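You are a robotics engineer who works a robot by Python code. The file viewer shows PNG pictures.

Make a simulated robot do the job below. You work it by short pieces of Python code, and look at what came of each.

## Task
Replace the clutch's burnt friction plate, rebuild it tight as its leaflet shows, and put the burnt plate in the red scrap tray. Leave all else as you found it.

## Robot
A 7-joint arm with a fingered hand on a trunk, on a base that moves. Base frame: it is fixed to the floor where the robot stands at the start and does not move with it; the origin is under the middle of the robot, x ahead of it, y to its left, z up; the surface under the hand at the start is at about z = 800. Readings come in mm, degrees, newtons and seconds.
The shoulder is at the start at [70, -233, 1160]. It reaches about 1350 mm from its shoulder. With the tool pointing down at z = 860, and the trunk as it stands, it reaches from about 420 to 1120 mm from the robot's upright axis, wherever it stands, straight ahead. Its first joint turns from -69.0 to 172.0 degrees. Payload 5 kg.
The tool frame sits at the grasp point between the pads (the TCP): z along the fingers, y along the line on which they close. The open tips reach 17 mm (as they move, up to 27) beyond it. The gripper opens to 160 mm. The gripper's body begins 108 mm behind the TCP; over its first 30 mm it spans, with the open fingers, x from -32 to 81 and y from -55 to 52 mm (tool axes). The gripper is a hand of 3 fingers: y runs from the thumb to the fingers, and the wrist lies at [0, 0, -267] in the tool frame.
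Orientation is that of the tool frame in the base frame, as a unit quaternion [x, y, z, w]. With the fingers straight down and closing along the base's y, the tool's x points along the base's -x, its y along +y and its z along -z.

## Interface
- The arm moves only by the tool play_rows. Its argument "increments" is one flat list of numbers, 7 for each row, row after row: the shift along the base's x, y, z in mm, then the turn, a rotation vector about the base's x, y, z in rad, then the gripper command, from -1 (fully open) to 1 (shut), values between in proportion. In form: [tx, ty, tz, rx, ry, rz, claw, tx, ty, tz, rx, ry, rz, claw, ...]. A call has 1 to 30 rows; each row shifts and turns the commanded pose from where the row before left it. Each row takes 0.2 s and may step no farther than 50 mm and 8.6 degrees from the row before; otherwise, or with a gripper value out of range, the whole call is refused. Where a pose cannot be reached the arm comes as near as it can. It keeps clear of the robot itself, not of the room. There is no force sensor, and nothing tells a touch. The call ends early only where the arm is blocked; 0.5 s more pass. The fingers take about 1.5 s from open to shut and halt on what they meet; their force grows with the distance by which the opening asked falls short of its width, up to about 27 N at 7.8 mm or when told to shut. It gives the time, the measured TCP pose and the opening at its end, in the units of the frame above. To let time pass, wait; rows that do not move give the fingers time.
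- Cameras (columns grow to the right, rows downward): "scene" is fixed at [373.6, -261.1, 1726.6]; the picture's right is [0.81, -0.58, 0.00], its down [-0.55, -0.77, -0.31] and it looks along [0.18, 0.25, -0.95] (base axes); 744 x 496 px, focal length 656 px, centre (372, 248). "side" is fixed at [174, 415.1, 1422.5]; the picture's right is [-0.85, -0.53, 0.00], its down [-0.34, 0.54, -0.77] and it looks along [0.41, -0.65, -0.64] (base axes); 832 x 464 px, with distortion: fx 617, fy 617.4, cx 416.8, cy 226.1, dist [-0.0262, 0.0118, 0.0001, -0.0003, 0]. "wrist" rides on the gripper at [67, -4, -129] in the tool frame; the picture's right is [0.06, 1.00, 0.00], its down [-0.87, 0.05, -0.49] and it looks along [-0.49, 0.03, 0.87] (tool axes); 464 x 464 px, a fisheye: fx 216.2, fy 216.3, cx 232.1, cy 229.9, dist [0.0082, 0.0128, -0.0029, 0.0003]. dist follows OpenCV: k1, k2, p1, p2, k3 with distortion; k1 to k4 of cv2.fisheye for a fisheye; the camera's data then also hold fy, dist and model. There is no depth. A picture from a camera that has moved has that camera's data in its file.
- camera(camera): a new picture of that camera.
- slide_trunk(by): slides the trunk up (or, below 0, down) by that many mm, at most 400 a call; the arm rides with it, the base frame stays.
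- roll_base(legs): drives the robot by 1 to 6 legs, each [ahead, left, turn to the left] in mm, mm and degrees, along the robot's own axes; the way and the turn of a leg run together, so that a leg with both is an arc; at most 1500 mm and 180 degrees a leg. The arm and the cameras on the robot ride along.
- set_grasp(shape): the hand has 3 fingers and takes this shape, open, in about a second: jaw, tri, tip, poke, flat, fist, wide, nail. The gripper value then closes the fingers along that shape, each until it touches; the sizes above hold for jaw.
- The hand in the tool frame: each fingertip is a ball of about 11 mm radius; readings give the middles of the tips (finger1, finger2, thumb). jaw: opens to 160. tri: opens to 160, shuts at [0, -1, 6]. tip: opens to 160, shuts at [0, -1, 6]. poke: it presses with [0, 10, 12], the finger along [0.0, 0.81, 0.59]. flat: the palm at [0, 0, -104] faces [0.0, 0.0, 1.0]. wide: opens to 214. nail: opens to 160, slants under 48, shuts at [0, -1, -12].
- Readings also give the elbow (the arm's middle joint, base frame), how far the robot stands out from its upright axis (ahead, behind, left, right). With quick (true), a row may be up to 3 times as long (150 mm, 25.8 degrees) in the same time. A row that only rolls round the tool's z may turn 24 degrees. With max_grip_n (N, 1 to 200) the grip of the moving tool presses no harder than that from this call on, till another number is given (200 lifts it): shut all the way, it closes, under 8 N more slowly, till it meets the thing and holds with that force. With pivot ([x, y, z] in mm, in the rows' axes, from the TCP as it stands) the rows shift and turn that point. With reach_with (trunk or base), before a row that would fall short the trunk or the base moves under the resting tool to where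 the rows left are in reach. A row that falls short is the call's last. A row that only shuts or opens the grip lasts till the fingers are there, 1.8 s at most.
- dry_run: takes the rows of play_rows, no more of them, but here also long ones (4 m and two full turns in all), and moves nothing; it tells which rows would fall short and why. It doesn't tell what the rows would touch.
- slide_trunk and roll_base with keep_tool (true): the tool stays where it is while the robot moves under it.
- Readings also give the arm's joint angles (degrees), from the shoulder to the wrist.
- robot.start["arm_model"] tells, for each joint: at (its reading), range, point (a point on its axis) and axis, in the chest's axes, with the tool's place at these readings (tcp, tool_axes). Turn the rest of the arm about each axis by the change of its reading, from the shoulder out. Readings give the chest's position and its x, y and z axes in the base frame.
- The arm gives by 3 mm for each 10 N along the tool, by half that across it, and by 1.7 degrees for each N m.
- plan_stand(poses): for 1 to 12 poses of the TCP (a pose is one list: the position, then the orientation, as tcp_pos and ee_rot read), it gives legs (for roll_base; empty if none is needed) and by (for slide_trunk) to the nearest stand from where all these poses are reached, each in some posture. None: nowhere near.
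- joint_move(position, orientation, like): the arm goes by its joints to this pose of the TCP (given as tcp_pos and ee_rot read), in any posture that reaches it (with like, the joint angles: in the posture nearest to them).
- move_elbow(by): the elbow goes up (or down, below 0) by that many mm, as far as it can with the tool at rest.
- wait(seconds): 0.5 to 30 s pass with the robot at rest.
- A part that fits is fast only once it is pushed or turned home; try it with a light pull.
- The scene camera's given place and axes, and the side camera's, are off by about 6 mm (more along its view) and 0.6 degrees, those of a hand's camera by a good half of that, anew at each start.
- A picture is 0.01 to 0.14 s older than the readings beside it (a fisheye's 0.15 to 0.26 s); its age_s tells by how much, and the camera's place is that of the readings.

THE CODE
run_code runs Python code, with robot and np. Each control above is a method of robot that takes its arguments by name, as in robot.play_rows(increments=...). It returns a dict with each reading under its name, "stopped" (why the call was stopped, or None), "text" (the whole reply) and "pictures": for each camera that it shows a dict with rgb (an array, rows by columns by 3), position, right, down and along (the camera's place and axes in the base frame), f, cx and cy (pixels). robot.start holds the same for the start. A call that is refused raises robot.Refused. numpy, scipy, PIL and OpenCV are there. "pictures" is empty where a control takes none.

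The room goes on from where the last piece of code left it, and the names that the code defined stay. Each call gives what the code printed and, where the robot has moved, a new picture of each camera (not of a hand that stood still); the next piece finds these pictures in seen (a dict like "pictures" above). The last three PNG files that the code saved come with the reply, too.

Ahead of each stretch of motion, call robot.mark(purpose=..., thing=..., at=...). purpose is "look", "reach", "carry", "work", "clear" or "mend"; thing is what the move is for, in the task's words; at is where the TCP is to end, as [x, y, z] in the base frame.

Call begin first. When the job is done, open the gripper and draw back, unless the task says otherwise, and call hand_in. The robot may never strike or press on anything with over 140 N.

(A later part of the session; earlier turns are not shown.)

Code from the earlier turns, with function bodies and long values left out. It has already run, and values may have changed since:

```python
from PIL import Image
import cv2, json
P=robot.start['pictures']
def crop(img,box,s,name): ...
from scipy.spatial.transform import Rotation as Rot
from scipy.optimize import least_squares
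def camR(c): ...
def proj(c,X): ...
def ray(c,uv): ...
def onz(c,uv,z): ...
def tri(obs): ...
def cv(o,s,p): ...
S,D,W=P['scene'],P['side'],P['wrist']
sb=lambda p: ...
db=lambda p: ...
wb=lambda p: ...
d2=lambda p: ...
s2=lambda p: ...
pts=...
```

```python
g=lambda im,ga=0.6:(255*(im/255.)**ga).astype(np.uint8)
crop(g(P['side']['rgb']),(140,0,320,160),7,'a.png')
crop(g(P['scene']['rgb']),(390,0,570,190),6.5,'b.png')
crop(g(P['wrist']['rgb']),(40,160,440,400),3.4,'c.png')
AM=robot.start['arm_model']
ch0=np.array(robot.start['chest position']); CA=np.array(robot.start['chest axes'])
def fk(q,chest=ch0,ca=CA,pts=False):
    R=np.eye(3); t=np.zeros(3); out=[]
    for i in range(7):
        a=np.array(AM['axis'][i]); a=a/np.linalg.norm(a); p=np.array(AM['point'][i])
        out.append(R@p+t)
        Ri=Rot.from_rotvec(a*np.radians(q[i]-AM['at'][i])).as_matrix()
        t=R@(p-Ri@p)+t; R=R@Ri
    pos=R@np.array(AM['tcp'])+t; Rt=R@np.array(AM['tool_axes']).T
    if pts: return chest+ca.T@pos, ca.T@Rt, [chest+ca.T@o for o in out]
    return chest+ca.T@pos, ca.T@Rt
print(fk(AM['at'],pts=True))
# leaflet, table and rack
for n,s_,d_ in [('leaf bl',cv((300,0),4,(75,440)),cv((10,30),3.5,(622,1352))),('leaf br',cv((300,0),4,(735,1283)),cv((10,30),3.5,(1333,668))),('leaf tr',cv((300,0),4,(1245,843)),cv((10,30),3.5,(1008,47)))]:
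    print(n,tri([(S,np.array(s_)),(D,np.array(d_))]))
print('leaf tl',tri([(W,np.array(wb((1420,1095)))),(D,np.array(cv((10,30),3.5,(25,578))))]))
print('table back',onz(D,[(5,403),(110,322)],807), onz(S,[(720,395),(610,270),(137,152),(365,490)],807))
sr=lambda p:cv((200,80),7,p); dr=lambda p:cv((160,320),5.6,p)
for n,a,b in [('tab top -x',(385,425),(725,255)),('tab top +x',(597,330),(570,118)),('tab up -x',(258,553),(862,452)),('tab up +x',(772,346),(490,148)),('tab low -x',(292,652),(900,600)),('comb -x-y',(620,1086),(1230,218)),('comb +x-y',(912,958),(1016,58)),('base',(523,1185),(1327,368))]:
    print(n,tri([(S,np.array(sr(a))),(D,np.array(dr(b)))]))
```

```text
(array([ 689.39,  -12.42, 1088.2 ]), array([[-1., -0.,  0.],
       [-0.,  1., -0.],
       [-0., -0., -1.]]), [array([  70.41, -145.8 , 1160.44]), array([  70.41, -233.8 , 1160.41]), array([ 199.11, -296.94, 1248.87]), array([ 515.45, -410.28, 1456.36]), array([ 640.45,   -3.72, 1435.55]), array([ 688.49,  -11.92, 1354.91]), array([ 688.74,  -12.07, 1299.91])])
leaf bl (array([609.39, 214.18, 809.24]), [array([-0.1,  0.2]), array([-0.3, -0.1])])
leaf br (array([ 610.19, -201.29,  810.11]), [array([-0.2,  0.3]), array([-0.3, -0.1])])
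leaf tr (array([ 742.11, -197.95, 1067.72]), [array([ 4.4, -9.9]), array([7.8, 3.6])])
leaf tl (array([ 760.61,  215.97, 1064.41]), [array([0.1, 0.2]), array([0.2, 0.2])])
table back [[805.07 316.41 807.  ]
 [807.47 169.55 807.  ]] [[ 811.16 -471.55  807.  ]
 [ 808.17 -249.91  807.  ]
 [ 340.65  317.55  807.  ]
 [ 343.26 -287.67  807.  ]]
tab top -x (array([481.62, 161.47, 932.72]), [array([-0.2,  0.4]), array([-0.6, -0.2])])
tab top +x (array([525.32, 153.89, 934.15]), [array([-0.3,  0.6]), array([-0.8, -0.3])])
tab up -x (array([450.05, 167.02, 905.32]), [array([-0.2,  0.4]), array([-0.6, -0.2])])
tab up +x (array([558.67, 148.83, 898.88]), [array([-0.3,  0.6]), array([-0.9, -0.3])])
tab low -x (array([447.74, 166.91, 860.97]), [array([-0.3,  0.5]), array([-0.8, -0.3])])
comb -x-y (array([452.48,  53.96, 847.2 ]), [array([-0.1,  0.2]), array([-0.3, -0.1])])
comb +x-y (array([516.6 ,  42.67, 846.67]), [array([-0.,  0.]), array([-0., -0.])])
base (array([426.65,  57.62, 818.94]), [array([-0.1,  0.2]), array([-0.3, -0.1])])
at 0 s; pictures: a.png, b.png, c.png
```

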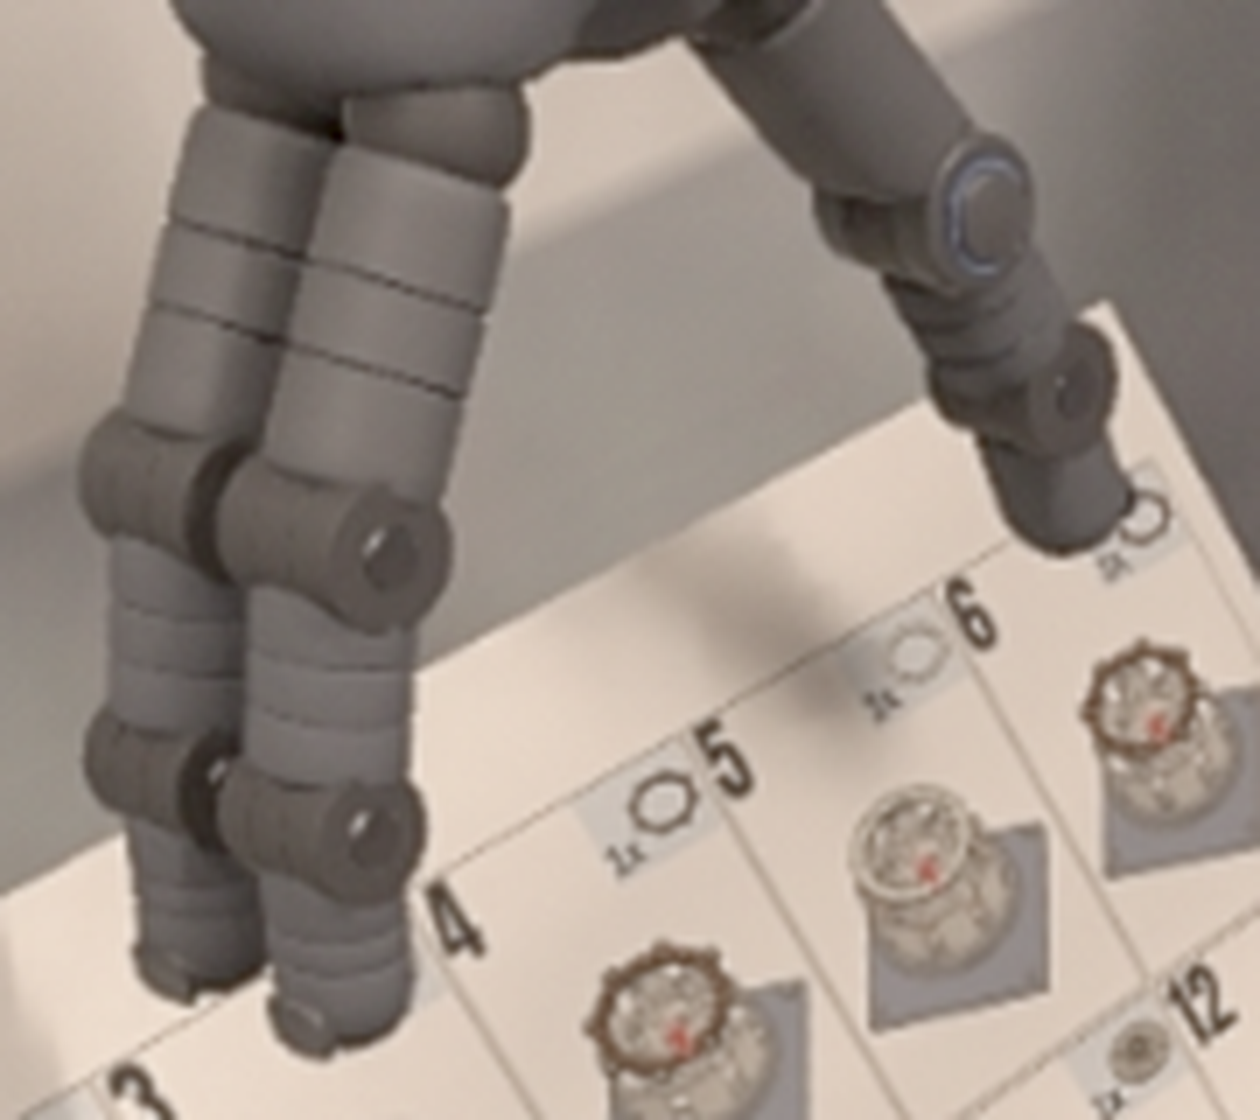

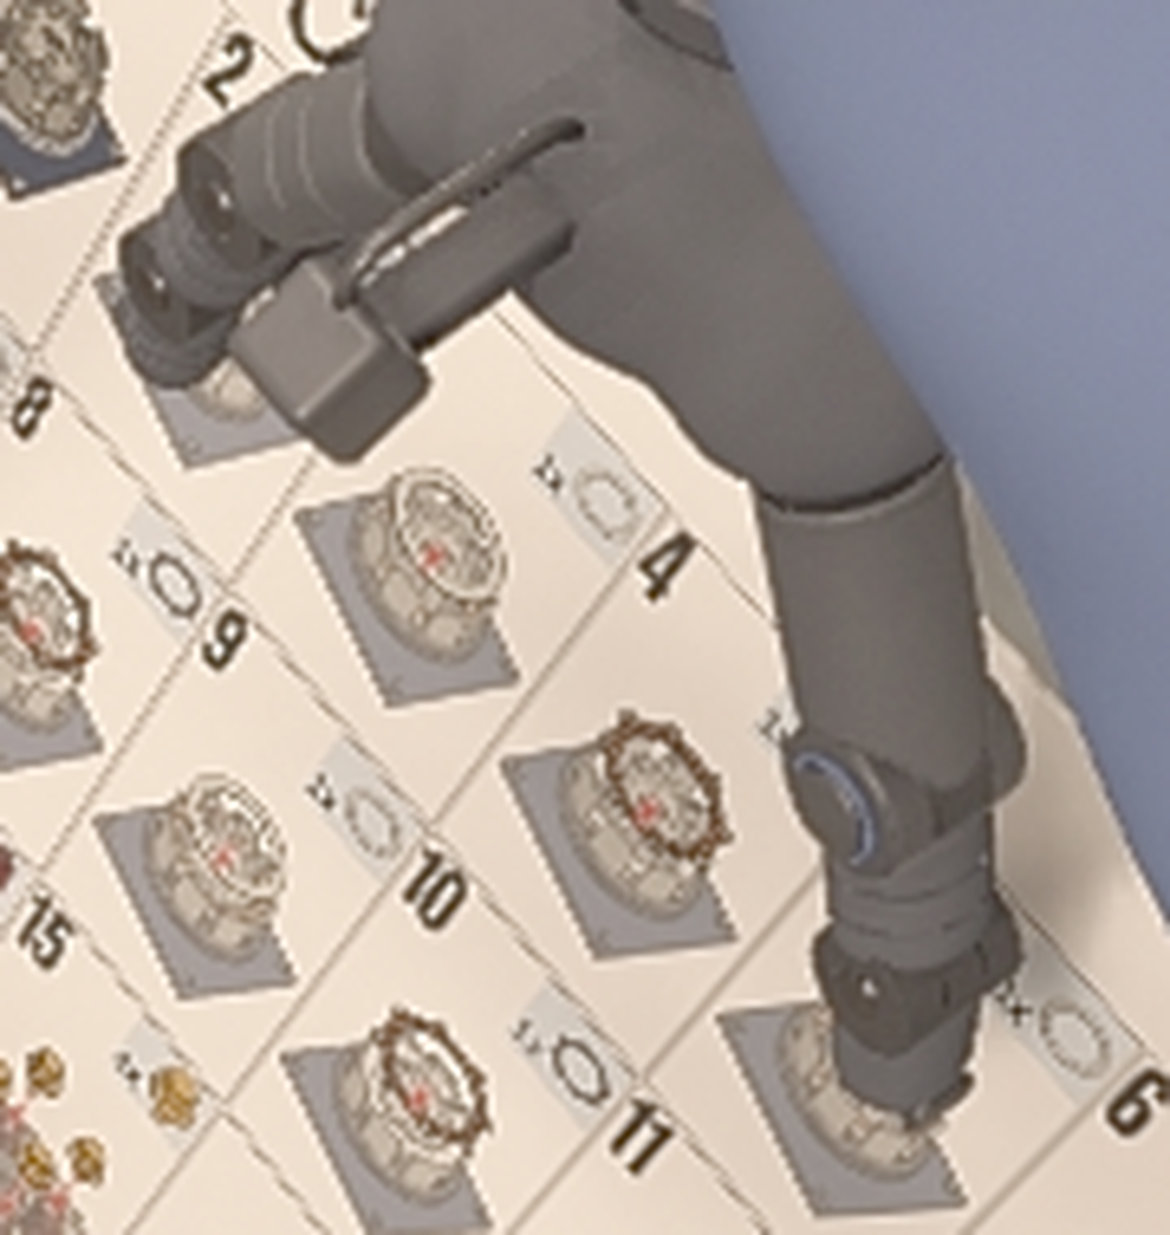

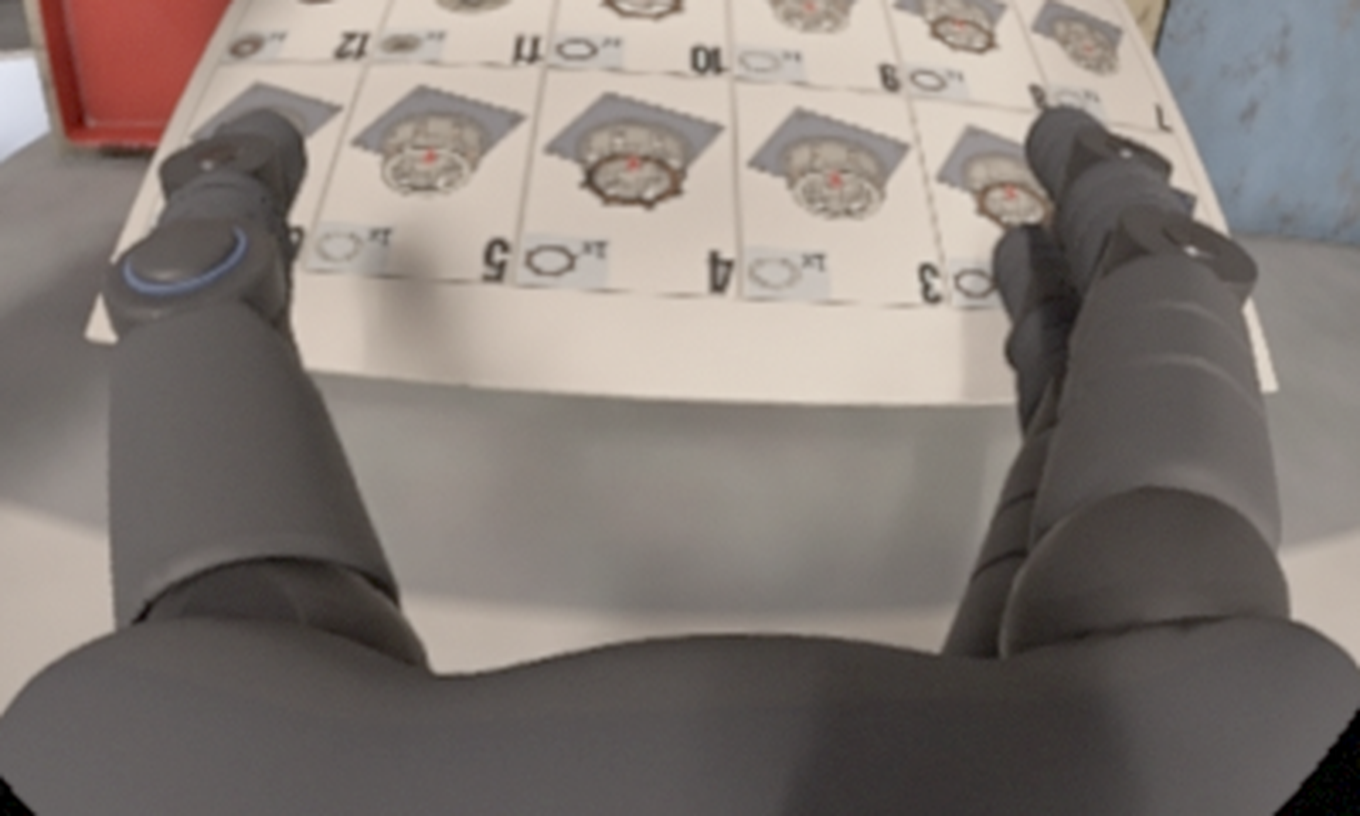

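```python
R0=np.diag([-1.,1,-1])
def Rz(a): return Rot.from_euler('z',a,degrees=True).as_matrix()
def down(yaw): return Rz(yaw)@R0
def quat(R): return list(Rot.from_matrix(R).as_quat())
poses=[[466,-77,900]+quat(down(0)),[379,-238,850]+quat(down(0)),[379,-357,850]+quat(down(0)),[420,-400,850]+quat(down(0)),[690,-340,840]+quat(down(0)),[505,150,930]+quat(down(0))]
print(robot.plan_stand(poses=poses)['text'])
r=robot.dry_run(increments=[-229,-63,0,0,0,0,0, 0,0,-180,0,0,0,0, -87,-161,0,0,0,0,0, 0,-120,-50,0,0,0,0]); print(r['text'])
lo=np.array(AM['range'])[:,0]; hi=np.array(AM['range'])[:,1]
def ik(p,R,q0,chest=ch0,ca=CA,w=0.02):
    q0=np.clip(q0,lo+.5,hi-.5)
    def f(q):
        a,b=fk(q,chest,ca); return np.r_[a-p,200*Rot.from_matrix(b@R.T).as_rotvec(),w*(q-q0)*np.array([1,1,1,1,1,1,0.05])]
    s=least_squares(f,q0,bounds=(lo,hi)); return s.x,np.linalg.norm(s.fun[:6])
for back in (0,150,250,350):
    print('back',back)
    for p in poses:
        q,e=ik(np.array(p[:3]),down(0),np.array(AM['at']),chest=ch0-[back,0,0])
        print(p[:3],q.round(0),round(e,1),fk(q,ch0-[back,0,0],pts=True)[2][3].round(0))
```

```text
legs: [[-75.0, 0.0, 0.0]]
by: 100.0
would fall short: row 3, 4 (row 3: joint 4 at its end (1 is at the shoulder); short by 164.0 mm and 0.0 degrees; the last pose is in reach with the trunk moved by 200.0 mm; with reach_with the robot looks for a place from which the rows are in reach)
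fingertips at the last pose, as now bent (base frame): [[362.0, -268.0, 848.0], [392.0, -268.0, 848.0], [377.0, -450.0, 850.0]]
back 0
[466, -77, 900] [ 115.   31. -102.  142.  -74.   14.  111.] 0.0 [ 528. -489. 1365.]
[379, -238, 850] [ 137.   37. -147.  144.  -48.   18.   90.] 57.9 [ 406. -554. 1479.]
[379, -357, 850] [ 143.   65. -147.  144.  -70.   16.   69.] 44.1 [ 249. -736. 1341.]
[420, -400, 850] [ 145.   71. -147.  144.  -75.    9.   66.] 11.6 [ 213. -757. 1311.]
[690, -340, 840] [ 113.   52. -117.  113.  -77.    9.   59.] 0.0 [ 418. -658. 1288.]
[505, 150, 930] [115.   7. -98. 121. -73.  19. 115.] 0.0 [ 582. -262. 1394.]
back 150
[466, -77, 900] [ 114.   31. -107.  123.  -75.   15.   91.] 0.0 [ 384. -488. 1353.]
[379, -238, 850] [ 114.   50. -112.  137.  -77.    8.   85.] 0.0 [ 279. -643. 1302.]
[379, -357, 850] [ 116.   65. -115.  135.  -82.    7.   68.] 0.0 [ 172. -726. 1267.]
[420, -400, 850] [ 117.   66. -116.  128.  -82.    7.   60.] 0.0 [ 158. -734. 1261.]
[690, -340, 840] [ 110.   41. -118.   90.  -75.   15.   47.] 0.0 [ 345. -579. 1292.]
[505, 150, 930] [ 114.    7. -104.  103.  -74.   21.   96.] 0.0 [ 438. -268. 1378.]
back 250
[466, -77, 900] [ 113.   28. -109.  108.  -76.   16.   79.] 0.0 [ 299. -464. 1348.]
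[379, -238, 850] [ 113.   47. -114.  124.  -76.    9.   75.] 0.0 [ 206. -618. 1305.]
[379, -357, 850] [ 115.   58. -116.  121.  -79.    9.   61.] 0.0 [ 123. -692. 1283.]
[420, -400, 850] [ 115.   59. -117.  114.  -80.    9.   53.] 0.0 [ 119. -696. 1280.]
[690, -340, 840] [ 106.   32. -119.   70.  -75.   20.   37.] 0.0 [ 299. -503. 1283.]
[505, 150, 930] [ 113.    5. -107.   88.  -76.   23.   83.] 0.0 [ 344. -244. 1366.]
back 350
[466, -77, 900] [ 111.   23. -112.   92.  -76.   19.   68.] 0.0 [ 220. -421. 1340.]
[379, -238, 850] [ 111.   41. -115.  109.  -75.   12.   66.] 0.0 [ 139. -580. 1307.]
[379, -357, 850] [ 113.   51. -117.  107.  -77.   11.   54.] 0.0 [  77. -649. 1293.]
[420, -400, 850] [ 113.   51. -118.   99.  -77.   12.   46.] 0.0 [  79. -647. 1291.]
[690, -340, 840] [ 102.   18. -128.   41.  -76.   33.   24.] 0.0 [ 257. -376. 1253.]
[505, 150, 930] [ 111.   -0. -111.   70.  -77.   27.   70.] 0.0 [ 249. -196. 1349.]
at 0 s; pictures: scene, wrist, side
```

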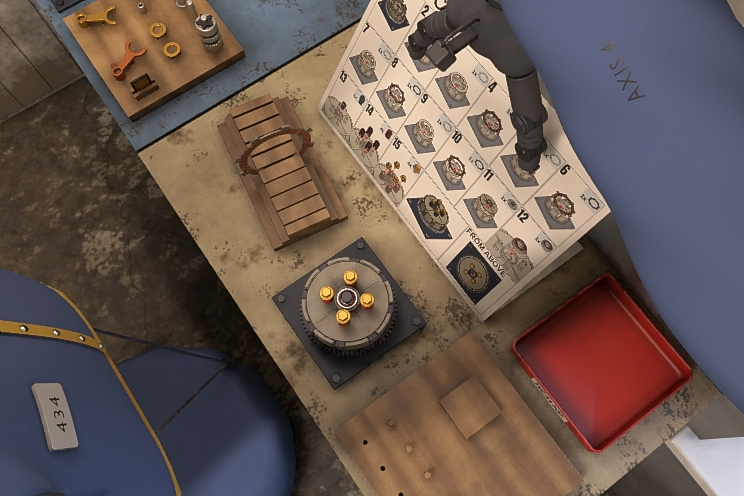

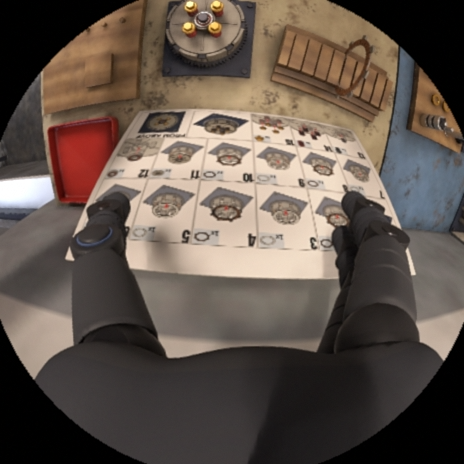

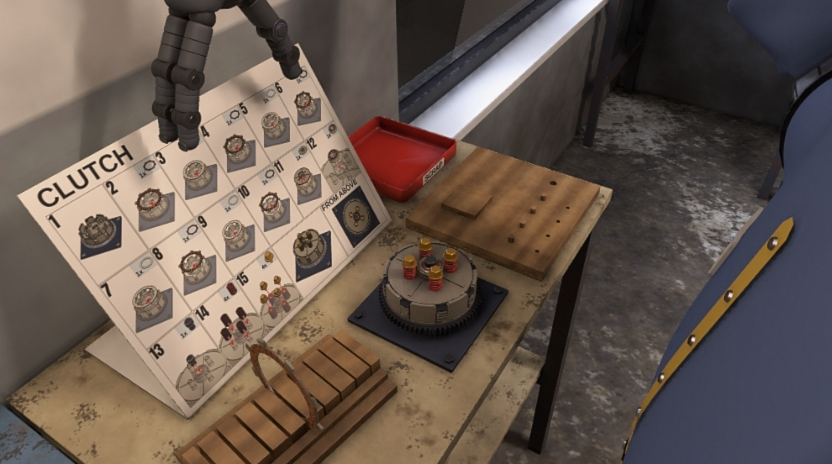

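```python
import pickle,os
LOG=[]
def keep(r,tag):
    pics=r.get('pictures') or {}
    e={'tag':tag,'pos':np.array(r['tcp_pos']),'R':Rot.from_quat(r['ee_rot']).as_matrix(),'tips':np.array(r['fingertips']),'w':r['width'],'q':np.array(r['joint angles']),'pics':dict(pics)}
    LOG.append(e); return e
keep(robot.start,'start')
robot.mark(purpose='reach',thing='clutch bolt',at=[475,-14,1085])
r=robot.roll_base(legs=[[-220,0,0]]); print(r['text'])
r=robot.set_grasp(shape='tri'); print(r['text'])
```

```text
time_s: 2.3
tcp_pos: [472.9, -13.3, 1083.2]
ee_rot: [-0.002, 1.0, 0.001, -0.001]
width: 159.8
shape: jaw
fingertips: [[15.0, 90.3, 7.3], [-14.5, 89.8, 6.6], [-0.4, -92.0, 5.2]]
joint angles: [124.4, 22.0, -102.1, 104.2, -83.7, 31.0, 80.4]
elbow: [294.1, -411.0, 1456.9]
trunk travel left (down, up): [-550.0, 390.0]
robot x, y, heading: [-223.4, 0.0, 0.2]
stands out: [753.0, 280.0, 280.0, 494.0]
chest position: [-216.9, -3.4, 1159.3]
chest axes: [[1.0, 0.0039, -0.0047], [-0.0039, 1.0, 0.0026], [0.0048, -0.0026, 1.0]]
time_s: 3.2
tcp_pos: [472.5, -13.3, 1083.6]
ee_rot: [-0.002, 1.0, 0.001, -0.001]
width: 159.8
shape: tri
fingertips: [[15.0, 90.3, 7.3], [-14.5, 89.8, 6.6], [-0.4, -92.0, 5.2]]
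joint angles: [124.4, 22.0, -102.1, 104.2, -83.7, 31.0, 80.5]
elbow: [294.1, -411.0, 1456.9]
trunk travel left (down, up): [-550.0, 390.0]
robot x, y, heading: [-223.2, 0.0, 0.2]
stands out: [752.0, 280.0, 280.0, 494.0]
chest position: [-217.0, -3.5, 1159.4]
chest axes: [[1.0, 0.004, -0.0045], [-0.004, 1.0, 0.0026], [0.0045, -0.0026, 1.0]]
at 3 s; pictures: scene, wrist, side
```

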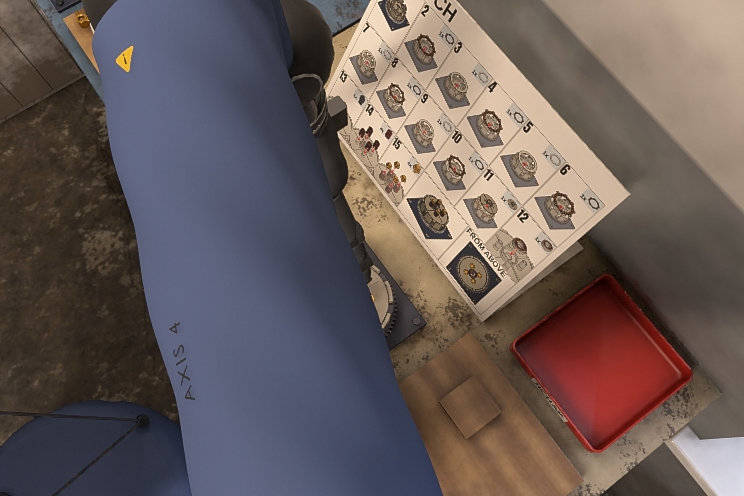

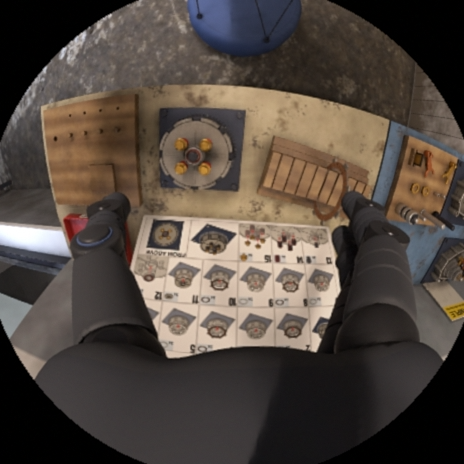

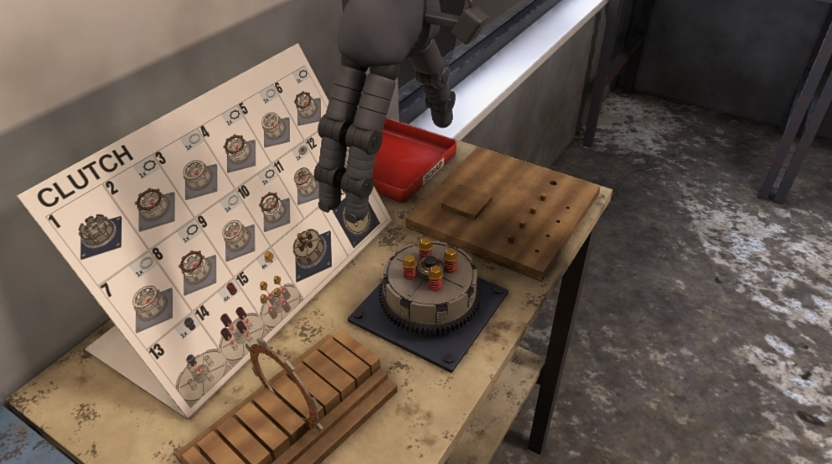

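```python
class St: pass
C=St(); C.p=np.array(r['tcp_pos']); C.R=Rot.from_quat(r['ee_rot']).as_matrix(); C.g=-1.; C.r=r
def snap(tag):
    pics={}
    for n in ('wrist','side','scene'):
        rr=robot.camera(camera=n); pics.update(rr['pictures'])
    rr=dict(C.r,**{k:v for k,v in rr.items() if k!='pictures'}); rr['pictures']=pics
    return keep(rr,tag)
e=snap('back'); print(e['pos'],e['pics'].keys())
gw=lambda w:float(np.clip(1-w/80.,-1,1))
def yawof(R): 
    M=R@R0.T; return np.degrees(np.arctan2(M[1,0]-M[0,1],M[0,0]+M[1,1]))
def seg(p0,Ra,g0,p1,Rb,g1,step=40,ang=8.3,n=None,rv=None,ease=False):
    if rv is None: rv=Rot.from_matrix(Rb@Ra.T).as_rotvec()
    d=np.array(p1,float)-p0
    k=max(1,int(np.ceil(np.linalg.norm(d)/step-1e-6)),int(np.ceil(np.degrees(np.linalg.norm(rv))/ang-1e-6)),n or 1)
    return [list(d/k)+list(rv/k)+[g0+(g1-g0)*(i+1)/k] for i in range(k)]
def play(rows,tag='',verbose=True,**kw):
    for i in range(0,len(rows),30):
        ch=rows[i:i+30]
        r=robot.play_rows(increments=[float(x) for row in ch for x in row],**kw)
        for row in ch:
            C.p=C.p+np.array(row[:3]); C.R=Rot.from_rotvec(row[3:6]).as_matrix()@C.R; C.g=row[6]
        C.r=r
        if r['stopped']: print('STOPPED',r['stopped'],r['text']); break
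    e=keep(r,tag); e['cp']=C.p.copy(); e['cR']=C.R.copy()
    if verbose: status(e)
    return e
def status(e):
    print(e['tag'],'t',C.r['time_s'],'pos',e['pos'],'err',e['pos']-C.p,'rerr',np.degrees(Rot.from_matrix(e['R']@C.R.T).as_rotvec()),'yaw %.1f'%yawof(e['R']),'w',e['w'],'\n   tips',e['tips'].tolist(),'q',e['q'])
def path(wps,step=40,ang=8.3):
    rows=[]; p,R,g=C.p.copy(),C.R.copy(),C.g
    for w in wps:
        p1=np.array(w.get('p',p),float); g1=gw(w['w']) if 'w' in w else w.get('g',g)
        rv=None; R1=w.get('R',R)
        if 'dyaw' in w: rv=np.array([0,0,np.radians(w['dyaw'])]); R1=Rz(w['dyaw'])@R
        rows+=seg(p,R,g,p1,R1,g1,w.get('step',step),w.get('ang',ang),w.get('n'),rv); p,R,g=p1,R1,g1
    return rows
def go(wps,tag='',**kw): return play(path(wps),tag,**kw)
robot.mark(purpose='reach',thing='clutch bolt',at=[447,-58,975])
e=go([dict(p=[447,-58,975],R=down(-80),w=30)],'appr1'); print(C.r['text']); print(e['pics'].keys())
```

```text
[ 472.5  -13.3 1083.6] dict_keys(['wrist', 'side', 'scene'])
appr1 t 6.4 pos [448.6 -55.9 976.8] err [1.6 2.1 1.8] rerr [0.16 0.01 0.23] yaw -79.8 w 30.6 
   tips [[15.3, 23.6, 6.0], [-14.6, 24.0, 5.7], [0.4, -27.2, 4.4]] q [ 123.5   26.2 -111.8  114.4  -72.1   24.5  166.4]
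time_s: 6.4
tcp_pos: [448.6, -55.9, 976.8]
ee_rot: [0.641, 0.767, 0.001, -0.001]
width: 30.6
shape: tri
fingertips: [[15.3, 23.6, 6.0], [-14.6, 24.0, 5.7], [0.4, -27.2, 4.4]]
joint angles: [123.5, 26.2, -111.8, 114.4, -72.1, 24.5, 166.4]
elbow: [289.7, -449.9, 1434.4]
joints allow a turn about the tool's z of: [0.0, -350.0]
trunk travel left (down, up): [-550.0, 390.0]
robot x, y, heading: [-223.2, -0.1, 0.2]
stands out: [747.0, 280.0, 280.0, 542.0]
chest position: [-217.2, -3.7, 1159.0]
chest axes: [[1.0, 0.004, -0.0044], [-0.0039, 1.0, 0.0028], [0.0044, -0.0028, 1.0]]
dict_keys([])
at 6 s; pictures: scene, wrist, side
```

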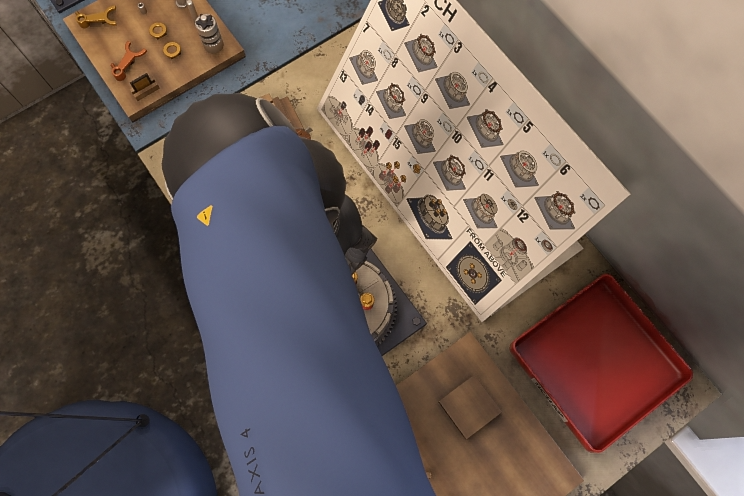

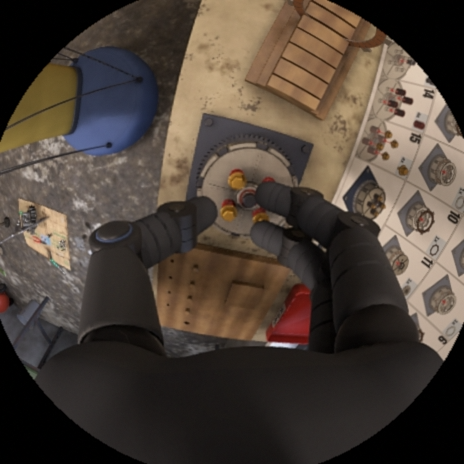

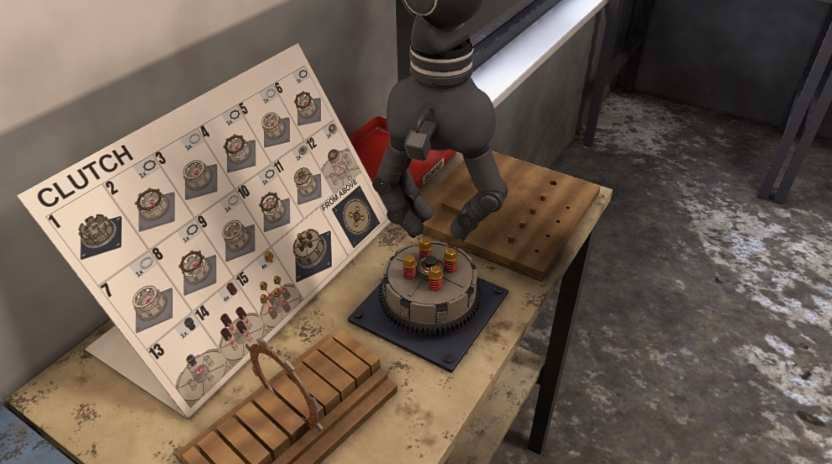

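```python
e=snap('appr1'); 
for x in LOG:
    if 'wrist' in x['pics']:
        c=x['pics']['wrist']; print(x['tag'],x['R'].T@(c['position']-x['pos']),(x['R'].T@camR(c)).T.round(4).tolist())
def ortho(c,o,u,v,nu,nv,res=1.0,interp=cv2.INTER_CUBIC):
    a,b=np.meshgrid(np.arange(nu)*res,np.arange(nv)*res)
    X=np.array(o,float)+a.reshape(-1,1)*np.array(u,float)+b.reshape(-1,1)*np.array(v,float)
    uv=proj(c,X).astype(np.float32)
    return cv2.remap(c['rgb'],uv[:,0].reshape(nv,nu),uv[:,1].reshape(nv,nu),interp)
V=[x for x in LOG if 'wrist' in x['pics']]
ims=[ortho(c,(830,330,802),(0,-1,0),(-1,0,0),820,510) for c in [S,D]+[x['pics']['wrist'] for x in V]]
ims.append(np.zeros_like(ims[0]))
Image.fromarray(np.vstack([np.hstack(ims[i:i+2]) for i in (0,2,4)])).save('a.png')
crop(g(e['pics']['wrist']['rgb']),(140,110,340,290),7,'b.png')
crop(g(e['pics']['side']['rgb']),(360,130,520,330),6.5,'c.png')
```

```text
start [  66.79   -6.13 -128.  ] [[0.0639, 0.998, -0.0021], [-0.8696, 0.0547, -0.4908], [-0.4896, 0.0332, 0.8713]]
back [  66.08   -4.18 -128.88] [[0.0621, 0.9981, 0.0005], [-0.8692, 0.0544, -0.4915], [-0.4906, 0.0301, 0.8709]]
appr1 [  66.56   -3.06 -128.91] [[0.063, 0.998, 0.0024], [-0.8685, 0.056, -0.4924], [-0.4916, 0.029, 0.8703]]
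at 6 s; pictures: a.png, b.png, c.png
```

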